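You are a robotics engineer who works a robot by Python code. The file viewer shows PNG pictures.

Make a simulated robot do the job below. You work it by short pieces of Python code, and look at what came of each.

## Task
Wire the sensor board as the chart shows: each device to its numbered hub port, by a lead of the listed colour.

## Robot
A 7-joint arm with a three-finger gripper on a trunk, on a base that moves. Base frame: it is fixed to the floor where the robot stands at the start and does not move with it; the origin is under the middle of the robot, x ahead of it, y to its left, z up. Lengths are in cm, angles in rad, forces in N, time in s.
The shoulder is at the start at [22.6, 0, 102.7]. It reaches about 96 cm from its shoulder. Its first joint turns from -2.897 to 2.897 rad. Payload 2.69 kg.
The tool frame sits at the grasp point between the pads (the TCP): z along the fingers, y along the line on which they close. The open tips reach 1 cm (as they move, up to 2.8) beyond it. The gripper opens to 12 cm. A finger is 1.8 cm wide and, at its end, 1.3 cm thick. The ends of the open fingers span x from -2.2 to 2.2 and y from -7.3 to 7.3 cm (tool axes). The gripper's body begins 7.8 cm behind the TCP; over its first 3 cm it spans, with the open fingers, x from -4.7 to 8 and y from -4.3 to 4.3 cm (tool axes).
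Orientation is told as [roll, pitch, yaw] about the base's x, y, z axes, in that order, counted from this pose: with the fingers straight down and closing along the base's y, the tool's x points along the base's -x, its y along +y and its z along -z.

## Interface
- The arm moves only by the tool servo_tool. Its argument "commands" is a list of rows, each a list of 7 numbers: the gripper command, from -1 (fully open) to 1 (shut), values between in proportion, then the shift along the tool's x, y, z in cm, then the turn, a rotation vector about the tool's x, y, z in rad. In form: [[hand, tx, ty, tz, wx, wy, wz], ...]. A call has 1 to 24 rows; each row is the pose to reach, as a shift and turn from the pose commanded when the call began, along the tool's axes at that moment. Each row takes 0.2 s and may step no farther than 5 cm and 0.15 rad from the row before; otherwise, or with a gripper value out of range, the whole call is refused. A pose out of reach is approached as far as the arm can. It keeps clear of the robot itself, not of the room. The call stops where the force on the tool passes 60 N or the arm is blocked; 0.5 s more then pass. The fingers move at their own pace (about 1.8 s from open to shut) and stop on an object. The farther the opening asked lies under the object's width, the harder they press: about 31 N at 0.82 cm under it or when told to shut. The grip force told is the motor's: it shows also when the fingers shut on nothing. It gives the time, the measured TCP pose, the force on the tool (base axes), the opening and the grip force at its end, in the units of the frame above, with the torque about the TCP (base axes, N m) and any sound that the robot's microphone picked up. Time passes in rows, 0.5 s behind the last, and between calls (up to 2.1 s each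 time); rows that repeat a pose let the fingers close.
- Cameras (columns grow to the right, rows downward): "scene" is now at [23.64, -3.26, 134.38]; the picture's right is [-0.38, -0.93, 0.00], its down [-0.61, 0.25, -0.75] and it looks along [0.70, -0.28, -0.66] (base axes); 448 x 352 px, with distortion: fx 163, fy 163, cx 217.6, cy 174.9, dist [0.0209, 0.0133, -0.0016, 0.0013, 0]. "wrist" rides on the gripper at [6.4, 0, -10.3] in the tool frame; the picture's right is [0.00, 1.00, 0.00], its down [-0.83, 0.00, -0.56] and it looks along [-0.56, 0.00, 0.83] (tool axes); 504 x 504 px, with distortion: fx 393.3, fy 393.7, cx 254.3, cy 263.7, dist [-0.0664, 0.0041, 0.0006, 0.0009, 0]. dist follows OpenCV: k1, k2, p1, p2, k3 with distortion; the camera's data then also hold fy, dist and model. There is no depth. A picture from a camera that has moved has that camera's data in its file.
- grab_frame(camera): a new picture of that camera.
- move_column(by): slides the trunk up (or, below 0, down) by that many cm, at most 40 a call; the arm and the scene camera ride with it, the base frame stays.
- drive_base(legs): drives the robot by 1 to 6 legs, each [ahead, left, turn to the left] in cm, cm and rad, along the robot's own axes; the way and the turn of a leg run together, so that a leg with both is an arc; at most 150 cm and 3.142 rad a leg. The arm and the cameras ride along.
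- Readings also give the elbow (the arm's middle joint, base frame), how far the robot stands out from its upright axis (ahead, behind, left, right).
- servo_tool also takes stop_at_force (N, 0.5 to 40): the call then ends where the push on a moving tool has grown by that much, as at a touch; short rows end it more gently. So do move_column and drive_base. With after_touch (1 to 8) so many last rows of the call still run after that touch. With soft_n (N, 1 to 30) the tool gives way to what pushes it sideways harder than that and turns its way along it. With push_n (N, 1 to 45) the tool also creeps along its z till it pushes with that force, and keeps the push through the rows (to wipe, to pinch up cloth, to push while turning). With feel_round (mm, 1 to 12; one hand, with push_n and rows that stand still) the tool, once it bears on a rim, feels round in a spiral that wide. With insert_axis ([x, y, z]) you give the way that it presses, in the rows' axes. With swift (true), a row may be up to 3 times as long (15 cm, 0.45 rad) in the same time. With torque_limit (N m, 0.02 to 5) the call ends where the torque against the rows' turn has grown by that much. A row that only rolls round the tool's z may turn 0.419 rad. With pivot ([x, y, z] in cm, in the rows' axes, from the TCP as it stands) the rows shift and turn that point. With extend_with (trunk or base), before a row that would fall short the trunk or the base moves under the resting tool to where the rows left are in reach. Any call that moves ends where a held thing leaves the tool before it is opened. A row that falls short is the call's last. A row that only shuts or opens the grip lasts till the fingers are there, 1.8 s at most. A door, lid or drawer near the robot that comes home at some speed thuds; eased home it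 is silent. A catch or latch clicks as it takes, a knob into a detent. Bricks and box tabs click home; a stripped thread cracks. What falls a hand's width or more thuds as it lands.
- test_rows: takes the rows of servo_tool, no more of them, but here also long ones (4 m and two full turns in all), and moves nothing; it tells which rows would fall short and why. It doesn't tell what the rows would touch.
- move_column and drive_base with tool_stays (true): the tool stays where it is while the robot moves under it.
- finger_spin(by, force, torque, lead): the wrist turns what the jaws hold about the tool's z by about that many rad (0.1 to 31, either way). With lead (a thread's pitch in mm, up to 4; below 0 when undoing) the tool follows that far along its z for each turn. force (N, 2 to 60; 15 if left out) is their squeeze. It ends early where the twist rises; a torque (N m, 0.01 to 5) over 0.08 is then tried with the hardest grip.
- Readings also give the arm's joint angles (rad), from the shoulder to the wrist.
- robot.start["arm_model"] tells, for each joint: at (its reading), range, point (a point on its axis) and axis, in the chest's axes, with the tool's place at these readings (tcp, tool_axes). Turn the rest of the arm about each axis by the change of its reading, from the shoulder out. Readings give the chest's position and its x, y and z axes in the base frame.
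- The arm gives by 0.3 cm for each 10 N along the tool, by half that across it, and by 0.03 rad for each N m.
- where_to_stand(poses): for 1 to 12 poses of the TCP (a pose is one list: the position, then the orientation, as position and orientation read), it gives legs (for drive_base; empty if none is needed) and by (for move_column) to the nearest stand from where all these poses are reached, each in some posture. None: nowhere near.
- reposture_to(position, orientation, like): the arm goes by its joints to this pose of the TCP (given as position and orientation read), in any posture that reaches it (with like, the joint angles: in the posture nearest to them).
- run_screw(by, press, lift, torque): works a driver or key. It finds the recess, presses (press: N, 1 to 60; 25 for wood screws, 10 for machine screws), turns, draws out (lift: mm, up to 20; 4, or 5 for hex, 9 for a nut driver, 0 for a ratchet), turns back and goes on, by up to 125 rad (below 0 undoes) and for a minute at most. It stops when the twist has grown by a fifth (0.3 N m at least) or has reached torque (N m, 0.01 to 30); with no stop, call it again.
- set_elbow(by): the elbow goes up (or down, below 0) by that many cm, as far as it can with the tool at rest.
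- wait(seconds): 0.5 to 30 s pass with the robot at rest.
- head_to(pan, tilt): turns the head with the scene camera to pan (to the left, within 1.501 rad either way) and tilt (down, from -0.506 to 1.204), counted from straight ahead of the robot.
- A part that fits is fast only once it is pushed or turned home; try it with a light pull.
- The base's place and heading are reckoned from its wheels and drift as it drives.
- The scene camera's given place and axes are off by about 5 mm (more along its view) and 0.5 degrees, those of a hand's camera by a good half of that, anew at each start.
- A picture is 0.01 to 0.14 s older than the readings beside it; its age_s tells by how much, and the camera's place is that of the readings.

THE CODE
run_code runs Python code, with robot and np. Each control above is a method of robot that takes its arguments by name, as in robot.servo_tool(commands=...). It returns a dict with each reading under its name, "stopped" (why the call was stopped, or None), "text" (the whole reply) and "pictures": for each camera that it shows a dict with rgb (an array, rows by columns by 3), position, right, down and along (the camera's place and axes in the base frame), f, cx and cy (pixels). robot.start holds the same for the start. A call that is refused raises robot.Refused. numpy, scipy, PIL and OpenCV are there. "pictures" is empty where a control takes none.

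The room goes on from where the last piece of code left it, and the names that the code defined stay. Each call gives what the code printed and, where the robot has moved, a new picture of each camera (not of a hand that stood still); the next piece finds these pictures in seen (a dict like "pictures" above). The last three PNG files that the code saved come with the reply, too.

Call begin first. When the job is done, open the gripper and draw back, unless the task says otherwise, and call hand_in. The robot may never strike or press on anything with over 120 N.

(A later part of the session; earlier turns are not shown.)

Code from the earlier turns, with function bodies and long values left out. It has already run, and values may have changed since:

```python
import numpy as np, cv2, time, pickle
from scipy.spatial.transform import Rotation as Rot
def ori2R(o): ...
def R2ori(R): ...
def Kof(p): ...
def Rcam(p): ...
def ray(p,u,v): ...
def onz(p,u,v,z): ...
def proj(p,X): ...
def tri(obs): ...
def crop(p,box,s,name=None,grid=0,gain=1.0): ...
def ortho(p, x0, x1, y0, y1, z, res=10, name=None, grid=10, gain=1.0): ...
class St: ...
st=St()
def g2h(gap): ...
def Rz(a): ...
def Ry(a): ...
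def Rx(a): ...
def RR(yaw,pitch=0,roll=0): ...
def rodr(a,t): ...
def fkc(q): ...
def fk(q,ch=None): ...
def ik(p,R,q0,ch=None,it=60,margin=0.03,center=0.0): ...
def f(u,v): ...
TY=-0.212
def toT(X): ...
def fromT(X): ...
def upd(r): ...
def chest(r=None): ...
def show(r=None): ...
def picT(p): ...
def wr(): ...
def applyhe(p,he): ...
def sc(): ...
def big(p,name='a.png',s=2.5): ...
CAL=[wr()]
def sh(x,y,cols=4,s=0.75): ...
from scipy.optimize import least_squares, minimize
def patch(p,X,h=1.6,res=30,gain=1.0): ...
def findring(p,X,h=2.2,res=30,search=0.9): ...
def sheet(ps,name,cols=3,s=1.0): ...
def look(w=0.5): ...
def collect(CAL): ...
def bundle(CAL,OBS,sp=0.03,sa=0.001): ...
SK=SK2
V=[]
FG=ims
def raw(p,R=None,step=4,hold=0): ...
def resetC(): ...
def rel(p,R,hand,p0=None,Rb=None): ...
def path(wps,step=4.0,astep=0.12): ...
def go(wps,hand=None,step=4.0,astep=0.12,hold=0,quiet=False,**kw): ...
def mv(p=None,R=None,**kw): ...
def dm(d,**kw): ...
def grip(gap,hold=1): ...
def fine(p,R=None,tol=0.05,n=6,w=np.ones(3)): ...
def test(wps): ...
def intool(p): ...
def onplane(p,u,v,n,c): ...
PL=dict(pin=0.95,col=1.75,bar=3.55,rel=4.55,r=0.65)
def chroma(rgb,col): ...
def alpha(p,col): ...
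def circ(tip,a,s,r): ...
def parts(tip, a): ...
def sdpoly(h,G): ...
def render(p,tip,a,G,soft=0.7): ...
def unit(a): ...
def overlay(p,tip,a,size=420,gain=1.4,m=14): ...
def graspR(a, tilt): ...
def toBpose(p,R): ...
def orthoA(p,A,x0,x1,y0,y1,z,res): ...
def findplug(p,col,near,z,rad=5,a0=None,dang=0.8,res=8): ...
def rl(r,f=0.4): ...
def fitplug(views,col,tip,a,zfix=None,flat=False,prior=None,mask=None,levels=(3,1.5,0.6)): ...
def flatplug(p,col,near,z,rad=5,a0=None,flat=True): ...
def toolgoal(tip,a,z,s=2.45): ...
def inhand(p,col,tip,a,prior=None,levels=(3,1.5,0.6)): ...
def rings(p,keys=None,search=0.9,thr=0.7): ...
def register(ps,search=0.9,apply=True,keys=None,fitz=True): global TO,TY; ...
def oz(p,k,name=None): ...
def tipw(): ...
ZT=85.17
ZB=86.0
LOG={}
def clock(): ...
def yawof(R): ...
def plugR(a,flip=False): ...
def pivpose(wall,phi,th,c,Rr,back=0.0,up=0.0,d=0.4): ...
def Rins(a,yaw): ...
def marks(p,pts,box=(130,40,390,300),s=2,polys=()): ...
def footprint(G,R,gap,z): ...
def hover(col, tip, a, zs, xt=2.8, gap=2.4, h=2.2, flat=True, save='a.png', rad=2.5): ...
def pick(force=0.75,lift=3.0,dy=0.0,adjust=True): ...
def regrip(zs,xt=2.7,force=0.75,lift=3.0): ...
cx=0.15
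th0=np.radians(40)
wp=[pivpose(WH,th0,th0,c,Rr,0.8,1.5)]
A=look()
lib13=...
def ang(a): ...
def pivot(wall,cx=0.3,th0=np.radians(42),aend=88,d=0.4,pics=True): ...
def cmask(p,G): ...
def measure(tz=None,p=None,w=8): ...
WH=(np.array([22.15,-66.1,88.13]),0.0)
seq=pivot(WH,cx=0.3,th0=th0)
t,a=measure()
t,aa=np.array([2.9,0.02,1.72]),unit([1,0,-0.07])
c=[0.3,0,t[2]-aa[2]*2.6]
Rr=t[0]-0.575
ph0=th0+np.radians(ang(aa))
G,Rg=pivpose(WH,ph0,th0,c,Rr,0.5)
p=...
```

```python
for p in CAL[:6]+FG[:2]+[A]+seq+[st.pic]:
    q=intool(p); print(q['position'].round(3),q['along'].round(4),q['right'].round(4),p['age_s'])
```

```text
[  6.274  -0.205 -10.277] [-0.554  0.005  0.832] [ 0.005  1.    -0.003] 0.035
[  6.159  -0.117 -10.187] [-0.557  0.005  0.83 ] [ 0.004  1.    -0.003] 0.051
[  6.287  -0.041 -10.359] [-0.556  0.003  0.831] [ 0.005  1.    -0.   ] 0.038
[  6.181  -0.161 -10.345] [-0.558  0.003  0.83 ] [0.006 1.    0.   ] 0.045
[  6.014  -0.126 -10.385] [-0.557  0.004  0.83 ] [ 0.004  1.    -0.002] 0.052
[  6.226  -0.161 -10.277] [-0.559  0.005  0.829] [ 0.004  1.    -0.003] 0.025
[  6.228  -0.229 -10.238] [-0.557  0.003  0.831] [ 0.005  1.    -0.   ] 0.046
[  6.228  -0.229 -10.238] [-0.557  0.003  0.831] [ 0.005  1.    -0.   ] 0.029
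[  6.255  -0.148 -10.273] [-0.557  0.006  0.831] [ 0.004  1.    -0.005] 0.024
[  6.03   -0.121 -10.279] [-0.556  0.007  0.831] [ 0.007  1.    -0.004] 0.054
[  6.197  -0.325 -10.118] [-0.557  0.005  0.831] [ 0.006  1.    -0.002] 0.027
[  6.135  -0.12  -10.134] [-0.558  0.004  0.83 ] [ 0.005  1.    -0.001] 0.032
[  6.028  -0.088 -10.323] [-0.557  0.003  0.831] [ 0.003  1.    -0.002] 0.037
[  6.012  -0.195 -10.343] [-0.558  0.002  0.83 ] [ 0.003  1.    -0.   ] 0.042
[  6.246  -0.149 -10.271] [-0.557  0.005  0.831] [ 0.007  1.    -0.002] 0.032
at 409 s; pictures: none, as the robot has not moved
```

```python
PS=CAL+FG[:1]+V+[A]+seq+[st.pic]
CT=np.mean([intool(p)['position'] for p in PS],0); CRT=Rot.from_matrix([Rcam(intool(p)) for p in PS]).mean().as_matrix(); print(CT,CRT)
lib14=r'''
def wr():
    p=picT(robot.grab_frame(camera='wrist')['pictures']['wrist']); p['q']=st.q.copy(); p['gap']=st.gap
    p['pos0']=p['position'].copy(); p['R0']=Rcam(p); applyhe(p,st.he)
    R=Rot.from_matrix(Rcam(p)@CRT.T).as_matrix(); p['tR']=R; p['tp']=p['position']-R@CT; p['read']=st.p.copy()
    st.p=p['tp'].copy(); st.R=R.copy(); return p
def fine(p,R=None,tol=0.05,n=5,w=np.ones(3),**kw):
    p=np.array(p,float); wr()
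    for i in range(n):
        e=(p-st.p)*w
        if np.abs(e).max()<tol: break
        r=mv(st.Cp+e*0.9,None,hold=1,**kw); wr()
        if not r['ok']: break
    return p-st.p
def resetC():
    if st.he is not None: wr()
    st.Cp=st.p.copy(); st.CR=st.R.copy()
'''
open('lib14.py','w').write(lib14); exec(lib14)
p0=st.Cp.copy()
for d in ([0,0,1],[0,0,0],[1,0,0],[0,0,0],[0,1,0],[0,0,0],[0,0,-1],[0,0,0]):
    mv(p0+d,hold=1); p=wr(); print(d,'cam',(p['tp']-st.Cp).round(2),'read',(p['read']-st.Cp).round(2))
t,aa,e=inhand(look(),'b',[2.7,0,1.9],[1,0,0],prior=lambda t,a:[(t[2]-2.3*a[2]-1.92)*40,a[2]*60]); print(t,aa,e); st.H=(t,aa)
```

```text
[  6.189  -0.166 -10.273] [[ 0.005 -0.831 -0.557]
 [ 1.     0.003  0.004]
 [-0.002 -0.557  0.831]]
[0, 0, 1] cam [ 0.18 -0.19  0.19] read [ 0.1  -0.14  0.14]
[0, 0, 0] cam [ 0.31 -0.22  0.19] read [ 0.33 -0.16  0.04]
[1, 0, 0] cam [ 0.14 -0.16  0.34] read [ 0.06 -0.24  0.18]
[0, 0, 0] cam [ 0.04 -0.17  0.22] read [ 0.01 -0.22  0.21]
[0, 1, 0] cam [ 0.24 -0.15  0.21] read [ 0.04 -0.22  0.05]
[0, 0, 0] cam [ 0.11 -0.23  0.22] read [ 0.09 -0.29  0.22]
[0, 0, -1] cam [ 0.14 -0.13  0.17] read [ 0.04 -0.04  0.04]
[0, 0, 0] cam [ 0.07 -0.1   0.15] read [ 0.11 -0.06  0.08]
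[ 2.753 -0.065  1.785] [ 0.998 -0.012 -0.069] 0.04437997328569508
at 415 s; pictures: scene, wrist
```

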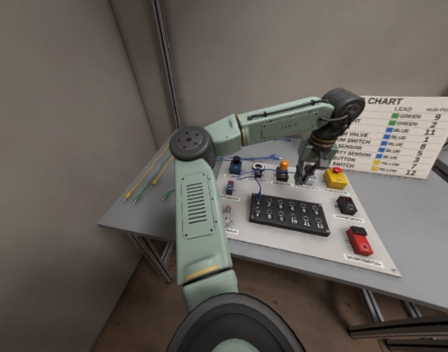

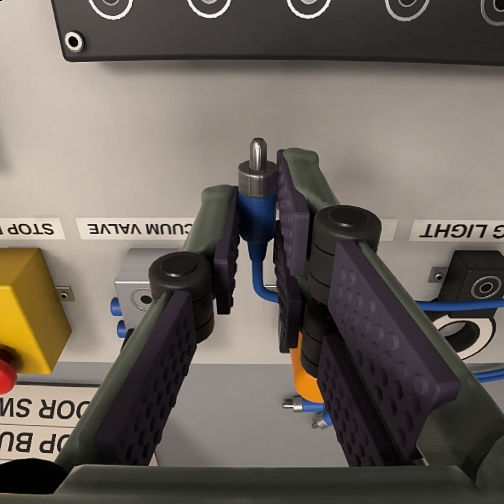

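```python
lib15=r'''
def sync(g=0.5,w=np.ones(3)):
    p=wr(); st.Cp=st.Cp+g*w*(0.7*p['tp']+0.3*p['read']-st.Cp)
    st.CR=Rot.from_rotvec(g*Rot.from_matrix(p['tR']@st.CR.T).as_rotvec()).as_matrix()@st.CR; return p
def fine(p,R=None,tol=0.05,n=3,w=np.ones(3),**kw):
    p=np.array(p,float); R=st.CR if R is None else R
    for g in (0.7,0.5,0.35,0.3,0.3)[:n]:
        sync(g,w); G=st.Cp+(p-st.Cp)*w
        if np.abs(G-st.Cp).max()<tol*0.6: break
        r=mv(G,R,hold=1,**kw)
        if not r['ok']: break
    return p-st.p
def MF(r=None): return Rz(-TY)@np.array((r or st.r).get('mean force',(r or st.r)['force']))
def pivot(wall,cx=0.3,th0=np.radians(42),aend=88,d=0.45,pics=True):
    t,aa=st.H; c=[cx,0,t[2]-aa[2]*(t[0]-cx)]; Rr=t[0]-0.275-cx; ph0=th0+np.radians(ang(aa)); n=Rz(wall[1])@np.array([1.,0,0]); th1=np.radians(90-aend)
    G,Rg=pivpose(wall,ph0,th0,c,Rr,0.45,d=d); r=mv(G+[0,0,1.0],Rg,step=0.6,astep=0.08,stop_at_force=7,hold=1)
    if not r['ok']: print('blocked on approach'); return None
    sync(0.7); seq=[]
    for k in range(3):
        G,Rg=pivpose(wall,ph0,th0,c,Rr,0.45,d=d); r=mv(G,Rg,step=0.3,stop_at_force=5,hold=1)
        if not r['ok']: print('blocked on the way down',st.p-G); return None
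        seq.append(sync(0.5)); f=0.2
        G,Rg=pivpose(wall,ph0+(np.pi/2-ph0)*f,th0+(th1-th0)*f,c,Rr,back=-0.15,d=d+0.05); r=mv(G,Rg,step=0.15,astep=0.03,stop_at_force=16,hold=3)
        F=MF(); print('   piv',f,'F',F.round(1),'gap',st.gap); seq.append(wr())
        if F@n>2: break
        d+=0.22
    else: print('no contact'); dm([0,0,2]); return seq
    for f in (0.45,0.72,1.0):
        G,Rg=pivpose(wall,ph0+(np.pi/2-ph0)*f,th0+(th1-th0)*f,c,Rr,back=-0.1*f-0.15,d=min(d+0.1*f,0.6)); r=mv(G,Rg,step=0.15,astep=0.03,stop_at_force=16,hold=3)
        print('   piv',f,'F',MF().round(1),'gap',st.gap); seq.append(wr())
        if not r['ok']: break
    st.pinx=float((st.R.T@(np.array(wall[0])+n*0.275-st.p))[0])
    dm(n*0.7+[0,0,0.2]); dm([0,0,2.0],step=1)
    st.H=(np.array([cx+0.1,0,4.3]),unit([np.cos(np.radians(aend-2)),0,1])); st.seq=seq
    return seq
'''
open('lib15.py','w').write(lib15); exec(lib15)
sync(0.9)
seq=pivot(WH,cx=0.2,th0=th0); mv([26,-66,96]); t,a=measure()
sheet([crop(p,(190,90,330,280),2.0,None,0,1.4) for p in (seq+[st.pic])[-6:]],'a.png',6); overlay(intool(st.pic),t,a,500,1.6).save('b.png')
```

```text
piv 0.2 F [ 9.1 -0.3 -1.4] gap 1.3
   piv 0.45 F [7.5 1.3 0.8] gap 1.3
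   piv 0.72 F [6.9 1.4 0.2] gap 1.3
   piv 1.0 F [3.9 0.2 0.2] gap 1.3
   measure [ 0.67 -0.01  4.22] ang 87.1 e 0.099 gap 1.3 pinx 0.23
at 431 s; pictures: scene, wrist, a.png, b.png
```

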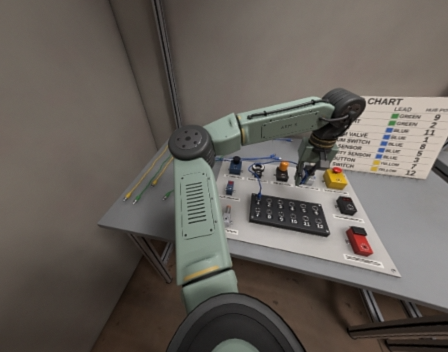

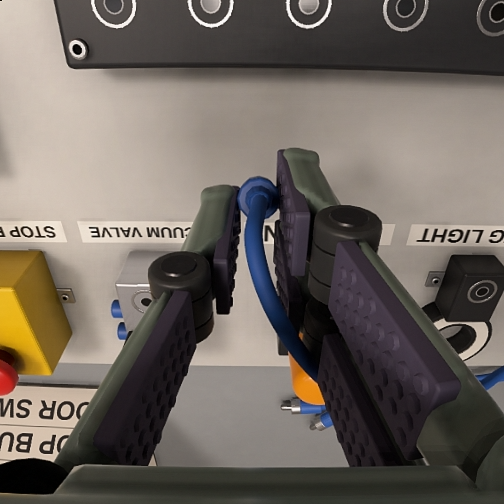

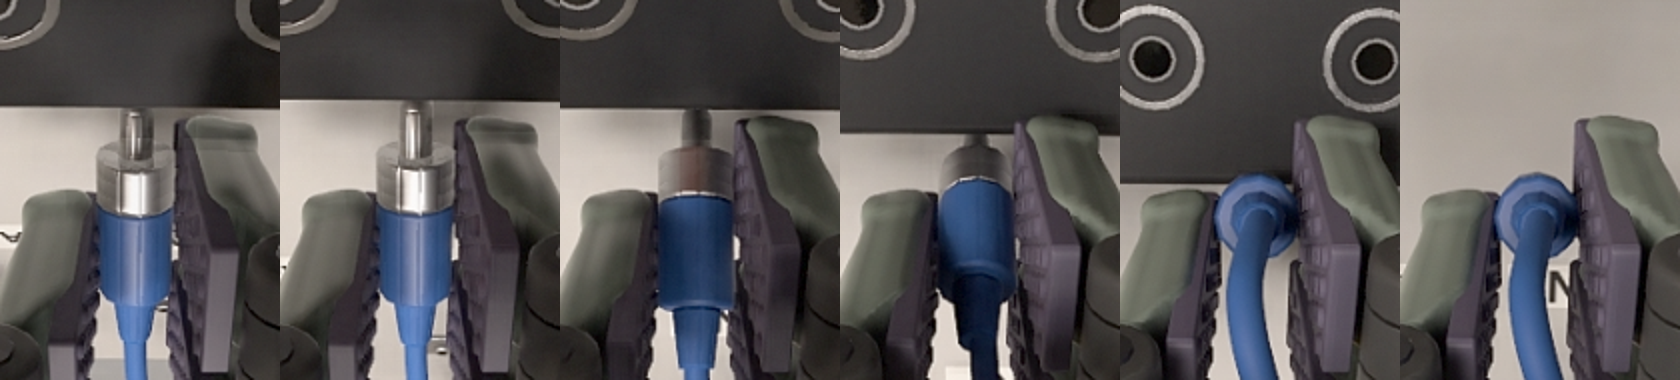

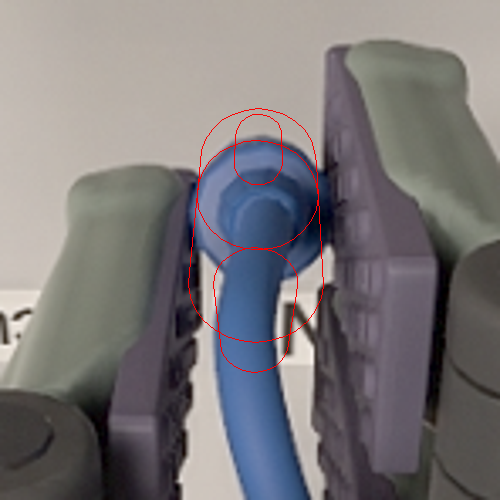

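```python
lib16=r'''
def plugrows(p,col,u0=257.5):
    c0=int(round(u0)); al=alpha(p,col)[:,c0-3:c0+4].mean(1); rb=None
    for r in range(150,215):
        if al[r]>0.5 and al[r:r+14].min()>0.4: rb=r-1+(0.5-al[r-1])/max(al[r]-al[r-1],1e-3) if al[r-1]<0.5 else r; break
    if rb is None: return None,None
    I=p['rgb'][:,c0-2:c0+3].astype(float).mean(1); rt=rb
    for r in range(int(rb)-62,int(rb)+1):
        bg=I[r-7:r-2].mean(0); dev=lambda k:np.abs(I[k]-bg).mean()
        if dev(r)>13 and max(dev(r+1),dev(r+2))>13:
            m=max(dev(r),dev(r+1),dev(r+2))/2; k=r
            while dev(k)<m: k+=1
            rt=k-1+np.clip((m-dev(k-1))/max(dev(k)-dev(k-1),1e-3),0,1); break
    return rt,rb
TC=dict(position=CT,right=CRT[:,0],down=CRT[:,1],along=CRT[:,2],f=393.3,fy=393.7,cx=254.3,cy=263.7,dist=np.array([-0.0664,0.0041,0.0006,0.0009,0]))
def modelrows(t,a):
    ps=parts(t,a); top=min(proj(TC,ps[0][0])[:,1].min(),proj(TC,ps[1][0])[:,1].min())
    P=t-a*PL['col']+PL['r']*np.array([a[2],0,-a[0]]); return top,proj(TC,P)[0,1]
def fromrows(rt,rb,L,zp=2.0,tz=None,ty=-0.03):
    def un(x): a=np.array([np.cos(x[1]),0,np.sin(x[1])]); return np.array([x[0],ty,x[2]])+a*L,a
    def res(x):
        t,a=un(x); m=modelrows(t,a); return [m[0]-rt,m[1]-rb,(x[2]-zp)*5 if tz is None else (t@tz[0]-tz[1])*20]
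    best=min((least_squares(res,[0.8,np.radians(g),zp],diff_step=1e-3) for g in (60,80,100)),key=lambda o:o.cost)
    t,a=un(best.x); return t,a,best.x[0]
def measure(p=None,L=None,rt=None,tz=None):
    p=p or look(); L=L or st.L; r_,rb=plugrows(p,st.col); rt=rt or r_; st.pic=p
    al=alpha(p,st.col)[int(rb)+2:int(rb)+7,240:276].mean(0); uc=240+(al*np.arange(36)).sum()/al.sum()
    t,a,px=fromrows(rt,rb,L,tz=tz); t[1]+=(uc-proj(TC,t-a*1.75)[0,0])*14.0/393.3
    print('   measure rows',round(rt,1),round(rb,1),'uc',round(uc,1),'tip',t.round(2),'ang',round(ang(a),1),'pivot x',round(px,2),'gap',st.gap); st.H=(t,a); return t,a
'''
open('lib16.py','w').write(lib16); exec(lib16)
st.L=1.95
for p in seq[-3:]: print(plugrows(p,'b'))
print(plugrows(st.pic,'b'))
mv([31.6,-72.4,96],RR(0),hold=1); sync(0.6); mv([31.6,-72.4,89.33-0.65+3.75],step=0.5,stop_at_force=5,hold=1); sync(0.5); seq=[look()]
for u in (32.6,33.0,33.4):
    r=mv([u,-72.4,st.Cp[2]],step=0.1,stop_at_force=12,hold=3); print(u,MF().round(1),st.gap); seq.append(wr()); print(plugrows(seq[-1],'b'))
sheet([crop(p,(190,110,330,300),2.6,None,0,1.4) for p in seq],'a.png',4)
```

```text
(np.float64(163.29886363636365), np.float32(187.82486))
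(np.float64(177.46005256241787), np.float32(179.76265))
(np.float64(177.5390127388535), np.float32(177.10588))
(np.float64(175.71557120500782), np.float32(177.42323))
32.6 [0.  0.4 0.2] 1.3
(np.float64(130.3805888767721), np.float32(177.32413))
33.0 [-2.7  0.4  0.5] 1.3
(np.float64(124.27033837293017), np.float32(177.77415))
33.4 [-1.8 -0.6  0.2] 1.3
(np.float64(115.0), np.float32(178.34998))
at 441 s; pictures: scene, wrist, a.png
```

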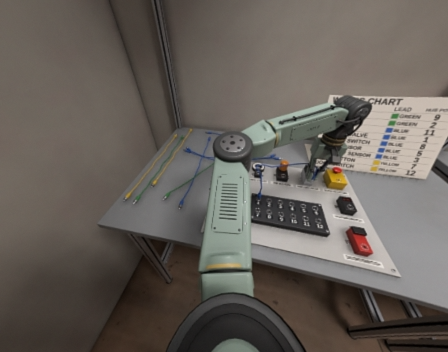

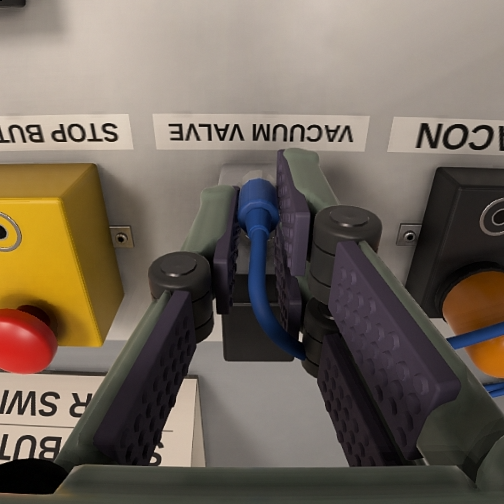

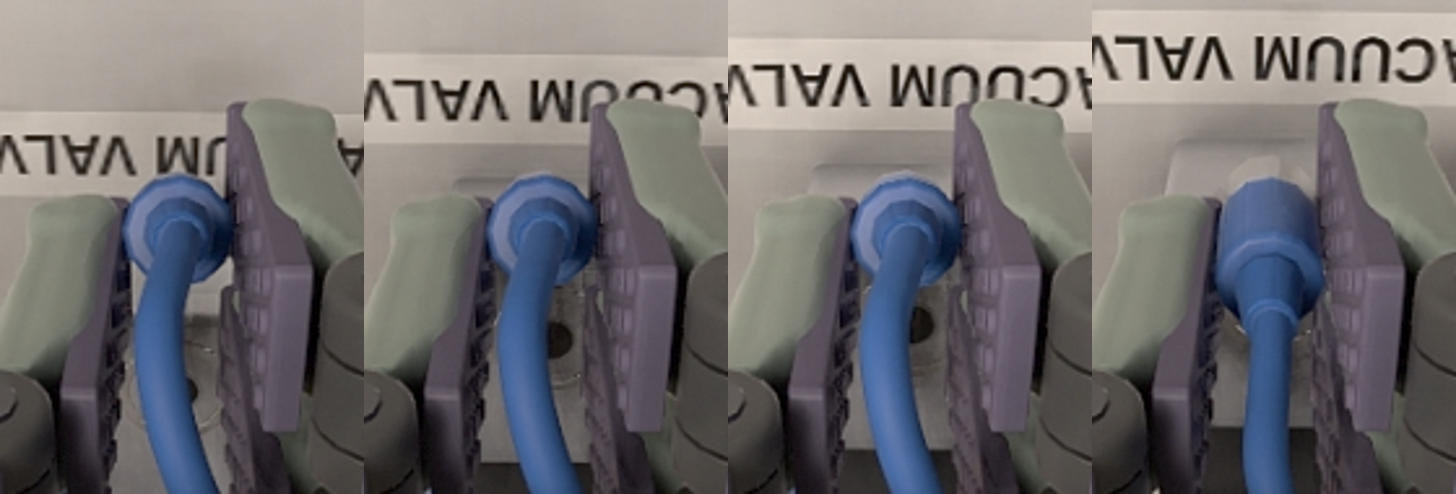

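```python
dm([-0.8,0,0.3]); mv([28,-72.4,93],hold=1); sync(0.5); t,a=measure()
def touchlen(zs):
    t,a=st.H; G=st.Cp.copy(); G[2]=zs-(st.R@t)[2]+0.7; mv(G,step=0.5,stop_at_force=5,hold=1)
    r=dm([0,0,-1.5],step=0.08,stop_at_force=2.5,quiet=True); p=look(); dn=p['tR'].T@np.array([0,0,-1.]); L=0.5*(p['tp'][2]+p['read'][2])-zs
    print('   touch',round(L,2),r['stopped'] is not None,MF().round(1)); dm([0,0,2.0],step=1); return dn,L
tz=touchlen(ZB); t,a=measure(tz=tz)
overlay(intool(st.pic),t,a,600,1.5).save('a.png')
```

```text
measure rows 169.4 178.4 uc 257.2 tip [ 0.68 -0.02  3.95] ang 88.7 pivot x 0.63 gap 1.3
   touch 3.84 True [0.  0.1 0.3]
   measure rows 178.1 178.4 uc 257.2 tip [-0.03 -0.02  3.84] ang 110.5 pivot x 0.65 gap 1.3
at 449 s; pictures: scene, wrist, a.png
```

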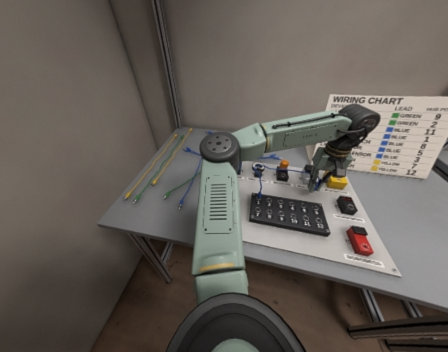

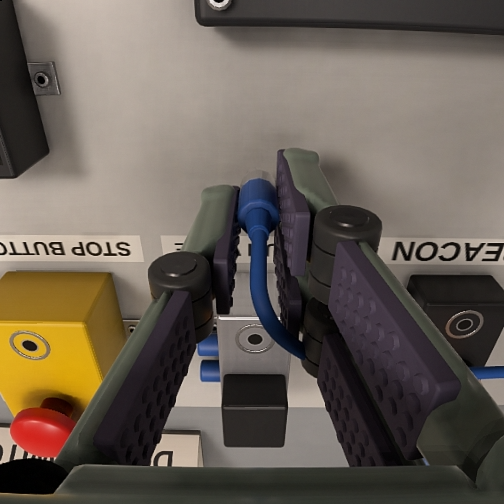

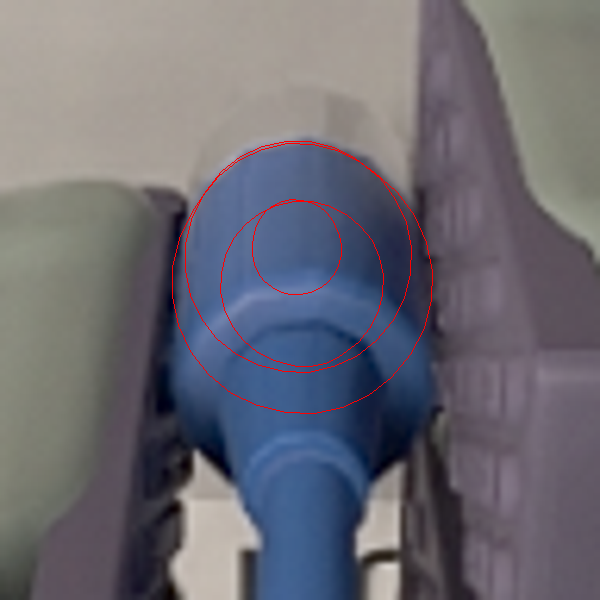

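```python
lib17=r'''
def plugrows(p,col,u0=257.5):
    c0=int(round(u0)); al=alpha(p,col)[:,c0-3:c0+4].mean(1); rb=None
    for r in range(150,215):
        if al[r]>0.5 and al[r:r+14].min()>0.4: rb=r-1+(0.5-al[r-1])/max(al[r]-al[r-1],1e-3) if al[r-1]<0.5 else r; break
    if rb is None: return None,None
    I=np.log(p['rgb'][:,c0-2:c0+3].astype(float).mean((1,2))+8); g=-(I[2:]-I[:-2]); lo=int(rb)+8; gg=g[lo-1:lo+36]
    pk=[k for k in range(1,len(gg)-1) if gg[k]>=gg[k-1] and gg[k]>gg[k+1] and gg[k]>0.6*gg.max()]
    k=pk[0] if pk else int(gg[1:-1].argmax())+1; dd=0.5*(gg[k-1]-gg[k+1])/(gg[k-1]-2*gg[k]+gg[k+1]-1e-9)
    return float(lo+k+np.clip(dd,-.5,.5)),float(rb)
def modelrows(t,a):
    n=np.array([a[2],0,-a[0]]); return proj(TC,[t-a*PL['bar']+0.39*n,t-a*PL['col']+PL['r']*n])[:,1]
def measure(p=None,L=None,rt=None,tz=None,save='a.png'):
    p=p or look(); L=L or st.L; r_,rb=plugrows(p,st.col); rt=rt or r_; st.pic=p
    al=alpha(p,st.col)[int(rb)+2:int(rb)+7,240:276].mean(0); uc=240+(al*np.arange(36)).sum()/al.sum()
    t,a,px=fromrows(rt,rb,L,tz=tz); t[1]+=(uc-proj(TC,t-a*1.75)[0,0])*14.0/393.3
    print('   measure rows',round(rt,1),round(rb,1),'uc',round(uc,1),'tip',t.round(2),'ang',round(ang(a),1),'pivot x',round(px,2),'gap',st.gap); st.H=(t,a)
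    if save: overlay(intool(p),t,a,450,1.5).save(save)
    return t,a
def touchlen(zs):
    t,a=st.H; G=st.Cp.copy(); G[2]=zs-(st.R@t)[2]+0.7; mv(G,step=0.5,stop_at_force=5,hold=1)
    r=dm([0,0,-1.5],step=0.08,stop_at_force=2.5,quiet=True); p=look(); dn=p['tR'].T@np.array([0,0,-1.]); L=0.5*(p['tp'][2]+p['read'][2])-zs
    print('   touch',round(L,2),r['stopped'] is not None,MF().round(1)); dm([0,0,2.0],step=1); return dn,L
'''
open('lib17.py','w').write(lib17); exec(lib17)
t,a=measure(st.pic,tz=tz); print(plugrows(seq[-1],'b'))
Rg=Rins(a,np.radians(88)); wp=[(np.array([30,-72.4,97]),RR(0.7)),(SK['valve']-Rg@t+[0,0,3.5],Rg),(SK['valve']-Rg@t,Rg)]; test(wp)
```

```text
measure rows 206.7 178.4 uc 257.2 tip [ 0.6  -0.02  3.85] ang 92.2 pivot x 0.67 gap 1.3
(206.58485663593507, 178.3499755859375)
every row is in reach
at 449 s; pictures: scene, wrist, a.png
```

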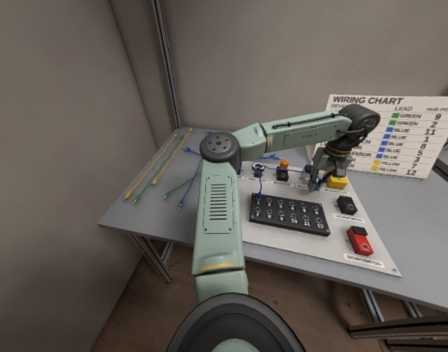

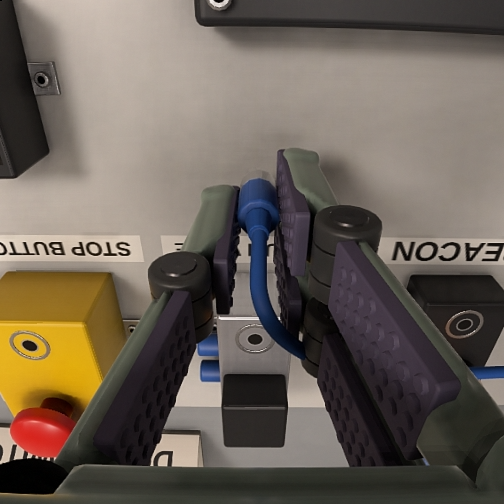

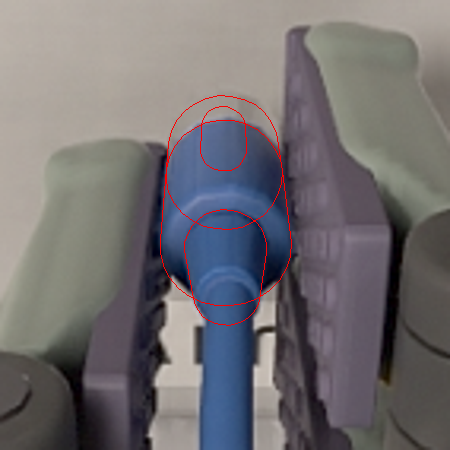

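```python
lib18=r'''
def localsync(key,thr=0.72,g=1.0,others=True):
    p=wr(); near=[k for k in SK if np.linalg.norm((SK[k]-SK[key])[:2])<(9 if others else 0.1) and k not in st.used]
    rs=rings(p,near,search=0.5,thr=thr); st.pic=p
    if not rs: print('   no ring seen'); st.Cp=st.Cp+0.4*(p['tp']-st.Cp); return None
    w=np.array([3. if k==key else 1 for k in rs]); o=(np.array([X-SK[k] for k,(X,s) in rs.items()])*w[:,None]).sum(0)/w.sum()
    d=p['tp']-o-st.Cp; st.Cp=st.Cp+g*d; st.CR=Rot.from_rotvec(0.6*Rot.from_matrix(p['tR']@st.CR.T).as_rotvec()).as_matrix()@st.CR
    print('   rings',{k:round(s,2) for k,(X,s) in rs.items()},'off',o.round(2),'corr',d.round(2)); return o
def above(key,yaw,h=4.5,**kw):
    t,a=st.H; Rg=Rins(a,yaw); G=SK[key]-Rg@t; st.ins=(key,G,Rg)
    r=mv(G+[0,0,h],Rg,hold=2,**kw); 
    if not r['ok']: return r
    localsync(key); mv(G+[0,0,h],Rg,hold=1); localsync(key,g=0.6); return r
def depth(key): return float(SK[key][2]-(st.p+st.R@st.H[0])[2])
def heard(r): return ' '.join(str(r[k]) for k in r if 'heard' in k)
def insert(fmax=17,dxy=(0,0)):
    key,G,Rg=st.ins; G=G+[dxy[0],dxy[1],0]
    r=mv(G+[0,0,1.2],Rg,step=0.5,stop_at_force=6,hold=1)
    if not r['ok']: print('blocked above',depth(key)); return False
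    localsync(key,thr=0.85,g=0.5); r=mv(G+[0,0,0.35],Rg,step=0.2,stop_at_force=5,hold=1); st.pre=wr()
    if not r['ok']: print('blocked above',depth(key)); return False
    snap=False; log=[]
    for i in range(14):
        r=dm([0,0,-0.18],step=0.09,hold=2); F=MF(); dp=depth(key); log.append((round(dp,2),round(float(F[2]),1),round(float(np.hypot(F[0],F[1])),1)))
        if 'snap' in heard(r): snap=True; break
        if F[2]>fmax or (F[2]>7.5 and dp<0.17) or np.hypot(F[0],F[1])>12: break
    print('   depth,Fz,Fxy',log,'snap',snap); st.post=wr()
    return snap
def seat():
    key=st.ins[0]
    for i in range(3):
        if MF()[2]>12: break
        dm([0,0,-0.15],step=0.08,hold=3)
    wr(); d0=depth(key); print('   pressed',MF().round(1),'depth',round(d0,2)); st.home=wr(); LOG[key]=(st.home,st.H,st.col)
    for i in range(8):
        f=MF()[2]; dm([0,0,float(np.clip((f+3.5)*0.035,0.08,0.3))],step=0.1,hold=3)
        if MF()[2]<-2.5: break
    wr(); print('   pulled',MF().round(1),'depth',round(depth(key),2)); ok=MF()[2]<-2.0
    if ok: dm([0,0,-0.15],step=0.1,hold=1); st.used.add(key)
    return ok
st.used={'p1'}
'''
open('lib18.py','w').write(lib18); exec(lib18)
go([(np.array([29,-72.4,97]),RR(0.7))],step=1.5,astep=0.1); above('valve',np.radians(88),step=1.5,astep=0.1); show()
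key,G,Rg=st.ins
marks(st.pic,[SK['valve']],box=(110,20,400,330),s=2.2,polys=footprint(G,Rg,1.3,89.4)).save('a.png')
S2=sc(); crop(S2,(190,110,360,260),6,'b.png')
```

```text
rings {'valve': np.float64(0.93)} off [-0.1  -0.03  0.  ] corr [-0.   -0.21  0.15]
   rings {'valve': np.float64(0.93)} off [0.06 0.06 0.  ] corr [ 0.09  0.03 -0.05]
t 453.5 p [ 34.4  -71.55  97.6 ] ori [0.002 0.044 1.539] F [0.7 0.1 0.9] T [-0.03  0.03 -0.02] gap 1.3 gf 17.1
   q [-0.251, 1.873, 1.503, 1.223, -1.862, -1.696, -2.534] elb [ 11.9 -42.8 114.2] trunk 0.2 STOP None
   + ok True
at 454 s; pictures: scene, wrist, a.png, b.png
```

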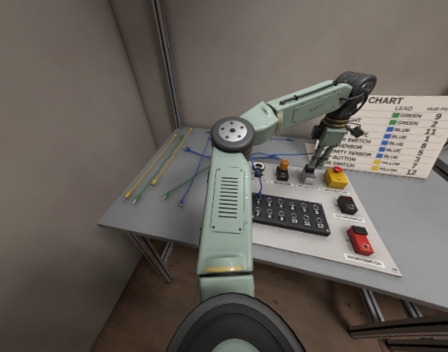

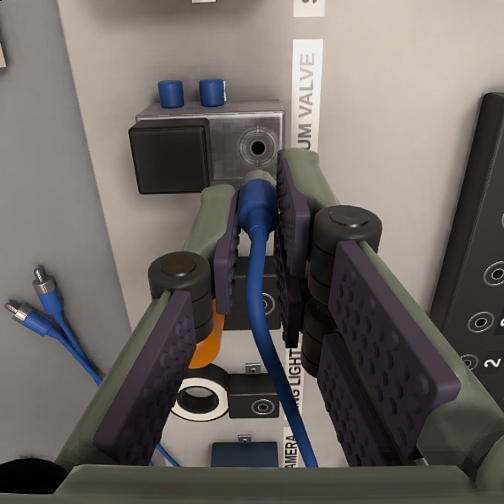

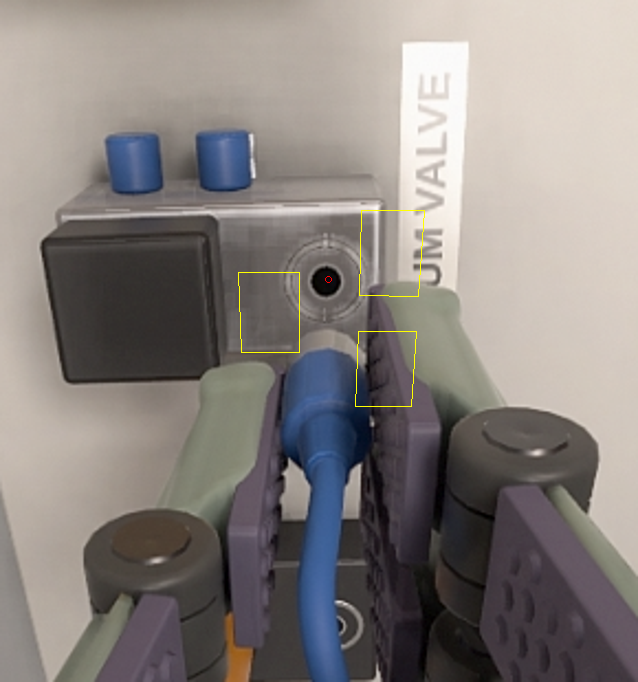

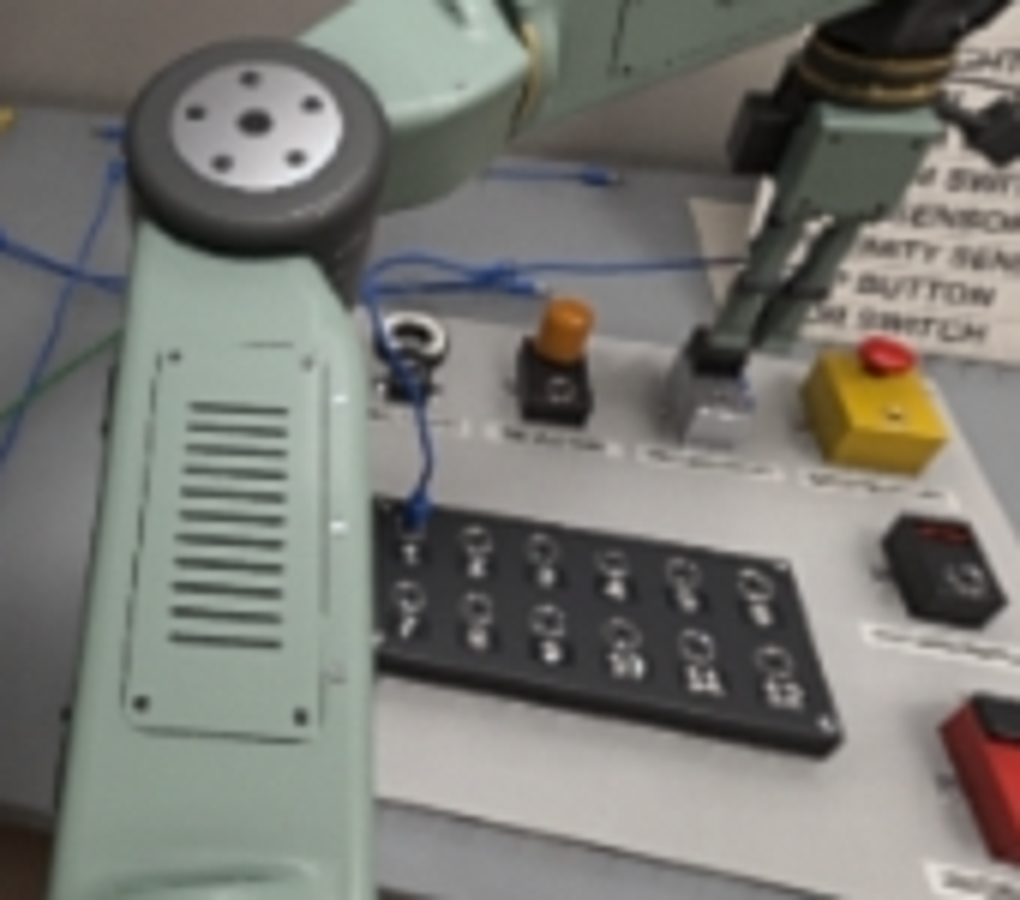

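```python
ok=insert()
if ok: print(seat())
sheet([crop(p,(170,100,350,280),3,None,0,1.4) for p in (st.pre,st.post)],'a.png',2)
```

```text
no ring seen
   SOUND heard snap
   depth,Fz,Fxy [(-0.05, -0.0, 0.7), (0.02, 1.3, 0.3), (0.18, 3.0, 1.5), (0.18, 4.7, 1.9), (0.21, 5.9, 1.7), (0.35, 7.5, 1.9), (0.49, 10.3, 0.5), (0.74, 7.9, 1.4)] snap True
   pressed [ 0.9 -0.8 14.3] depth 0.82
   pulled [-0.1 -1.2 -4.1] depth 0.91
True
at 473 s; pictures: scene, wrist, a.png
```

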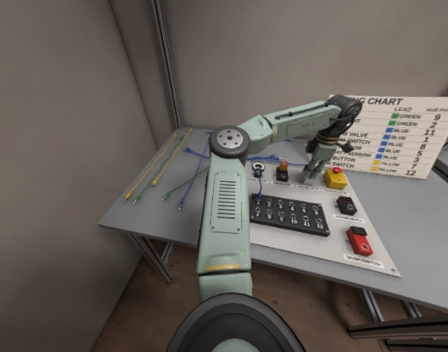

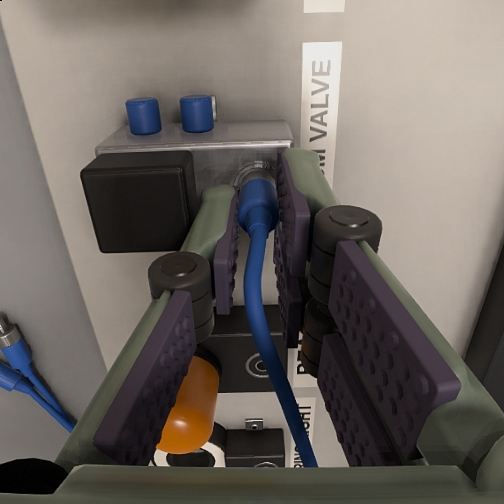

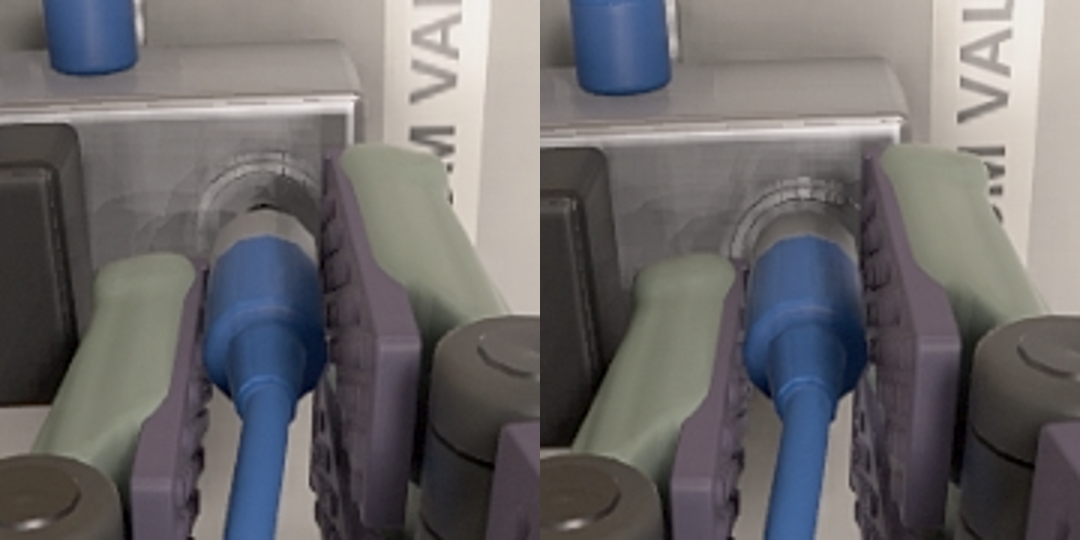

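```python
def release(g1=1.8,g2=2.6,h=14):
    grip(g1,hold=1); r=dm([0,0,3.5],step=0.5,stop_at_force=6)
    if r['ok']: grip(g2); r=dm([0,0,h-3.5],step=0.5,stop_at_force=6)
    return r['ok']
print(release(h=13)); A=look()
r=go([([24,-66,109],RR(0.7,-0.1)),([14,-60,112],RR(0,-0.1))],hand=-1,step=2); B=look(); show()
r=go([([4,-30,108],RR(-0.8,-0.5))],step=2.5); Cc=look(); show()
sheet([A,B,Cc],'a.png',3)
S2=sc(); crop(S2,(190,110,360,260),6,'b.png')
```

```text
True
t 485.5 p [ 13.88 -59.69 111.9 ] ori [-0.003 -0.104 -0.003] F [-0.4 -0.4 -0.5] T [ 0.02  0.01 -0.01] gap 11.99 gf 0.1
   q [-0.731, 1.96, 0.93, 1.899, -2.087, -1.962, -1.375] elb [  4.  -28.3 119. ] trunk 0.2 STOP None
   + mean force [0.22, -0.28, 0.29]
t 489.1 p [  4.2  -29.76 107.56] ori [-0.    -0.498 -0.803] F [-0.3  0.3  0.9] T [-0.01  0.01 -0.04] gap 11.99 gf 0.0
   q [-1.857, 1.566, 0.782, 2.135, -2.238, -1.747, 0.298] elb [-30.3 -13.1 105.5] trunk 0.2 STOP None
   + mean force [0.01, -0.21, 0.15]
at 489 s; pictures: scene, wrist, a.png, b.png
```

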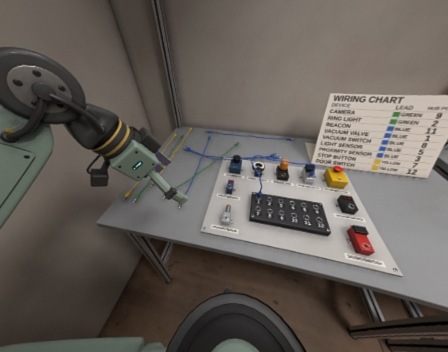

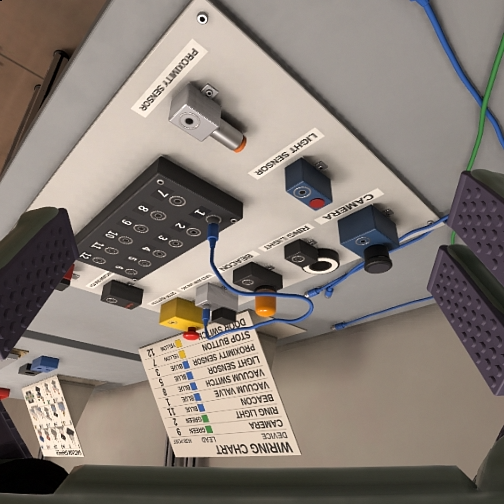

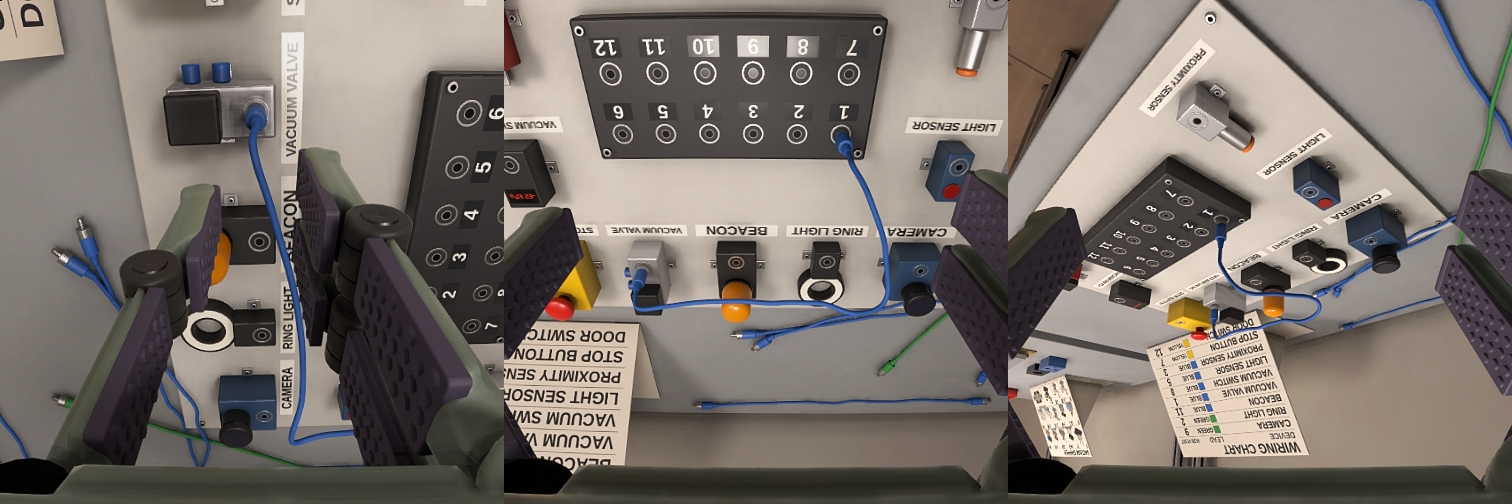

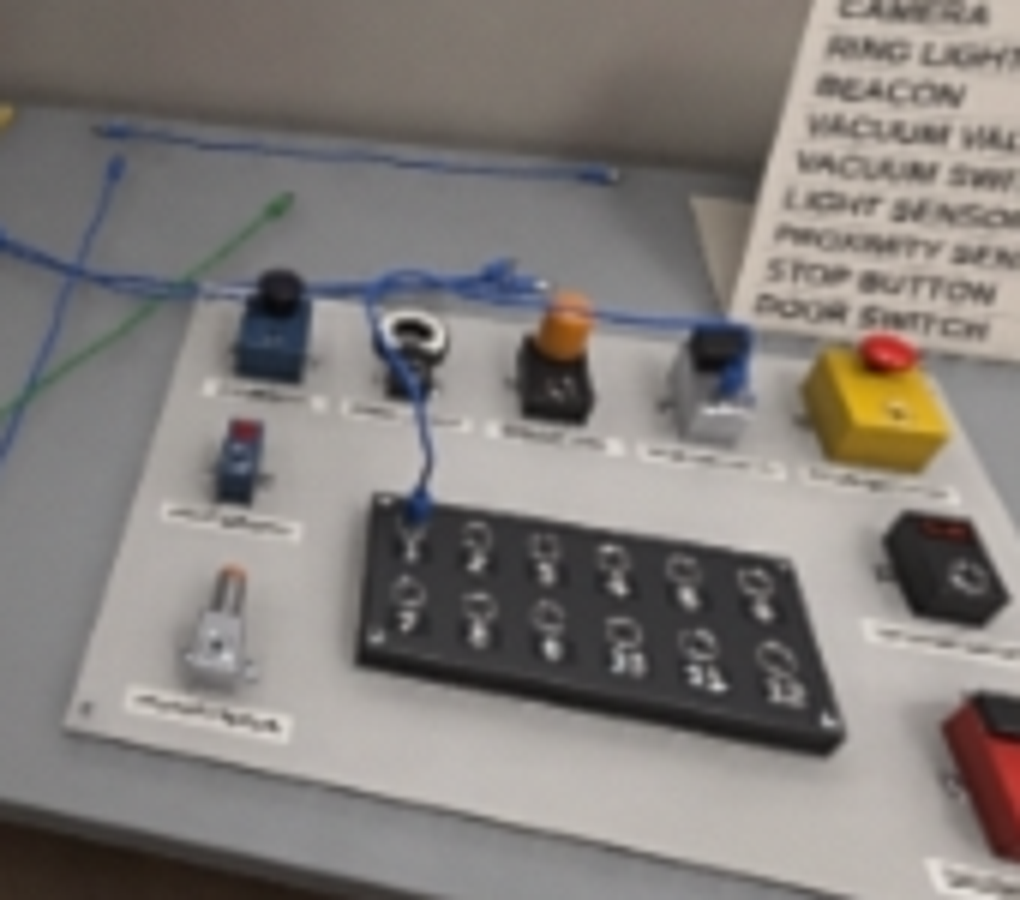

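```python
for uvb,uvc in [((885-504,305),(1318-1008,305)),((738-504,301),(1265-1008,325)),((872-504,200),(1232-1008,280))]: print(tri([(B,*uvb),(Cc,*uvc)]))
r=go([([18,-14,104],RR(-0.2,0.15))],step=2.5); A=look(); show()
ortho(A,4,50,-36,2,85.8,20,'a.png',gain=1.2); clock()
```

```text
(array([ 31.661, -48.555,  96.803]), [0.2649741321624348, 0.2649741321624422])
(array([ 34.762, -61.533,  94.589]), [0.7517255948816152, 0.751725594881609])
(array([ 21.185, -51.542,  96.081]), [0.3958442510652888, 0.3958442510652968])
t 491.8 p [ 18.32 -13.81 103.99] ori [ 0.002  0.145 -0.206] F [-0.   1.   0.6] T [-0.    0.02  0.  ] gap 11.99 gf 0.0
   q [-1.4, 1.984, 1.417, 1.379, -1.93, -1.93, 0.175] elb [-13.3 -16.2 118.3] trunk 0.2 STOP None
   + mean force [-0.34, 0.29, -0.31]
   [clock 01:53 sim 491.8 ]
at 492 s; pictures: scene, wrist, a.png
```

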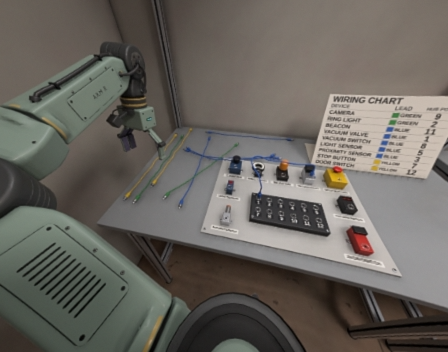

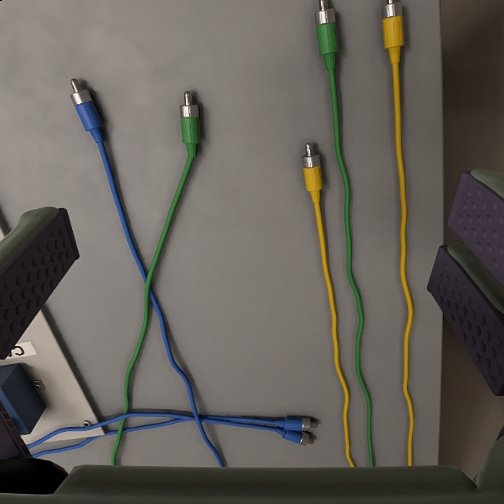

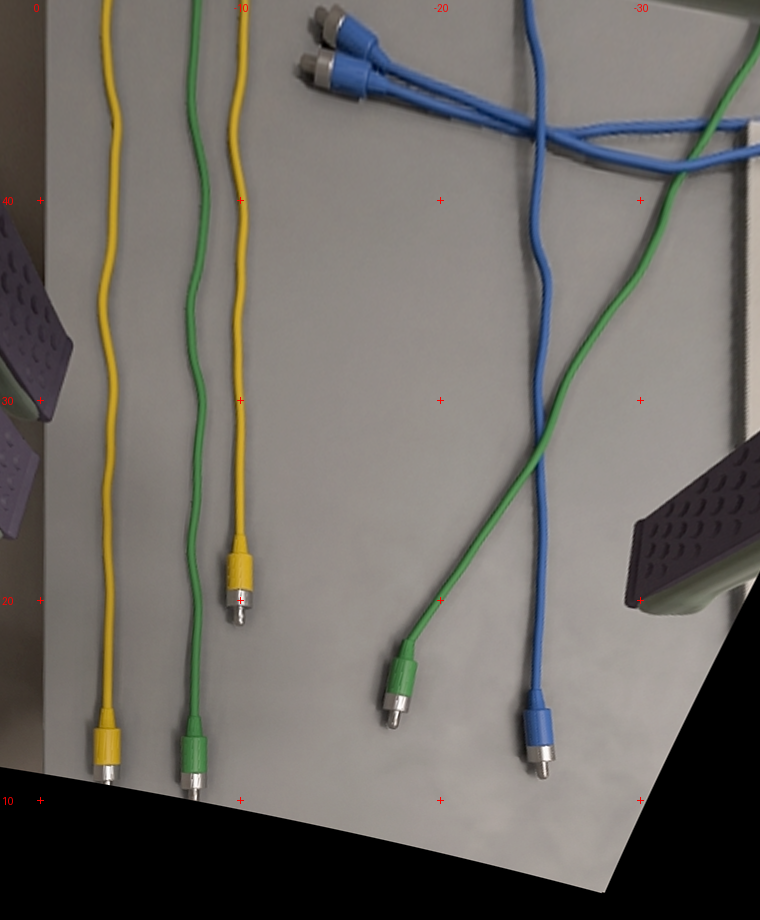

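```python
tip=np.array([9.7,-7.7,85.8]); a=np.array([-1.,0,0])
mv([12.7,-7.7,95],RR(0),hand=g2h(3),step=2.5,hold=1); sync(0.8)
res=hover('g',tip,a,ZT,xt=3.05,gap=2.2,save='b.png')
t,aa=pick(); show(); overlay(intool(st.pic),t,aa,450).save('a.png')
```

```text
plug [ 9.4  -7.74 85.81] [-1.     0.008  0.006] e 0.008 s 0.84
   touch: tips over surface 0.02 stopped True
   caged [2.91 0.03 1.91] [ 1.    0.   -0.01] 0.014
   gap 1.28 gf 15.5
   in hand [ 2.92 -0.    1.86] [ 1.    0.   -0.04] 0.073 gap 1.28
t 504.1 p [12.55 -7.78 90.89] ori [ 0.    -0.002 -0.008] F [-0.5  1.2 -0.7] T [ 0.03 -0.03 -0.01] gap 1.28 gf 15.8
   q [-1.693, 1.763, 1.47, 1.644, -1.77, -1.655, 0.052] elb [-23.1 -12.9 110.7] trunk 0.2 STOP None
   + mean force [-0.33, -0.13, -0.08]
at 504 s; pictures: scene, wrist, b.png, a.png
```

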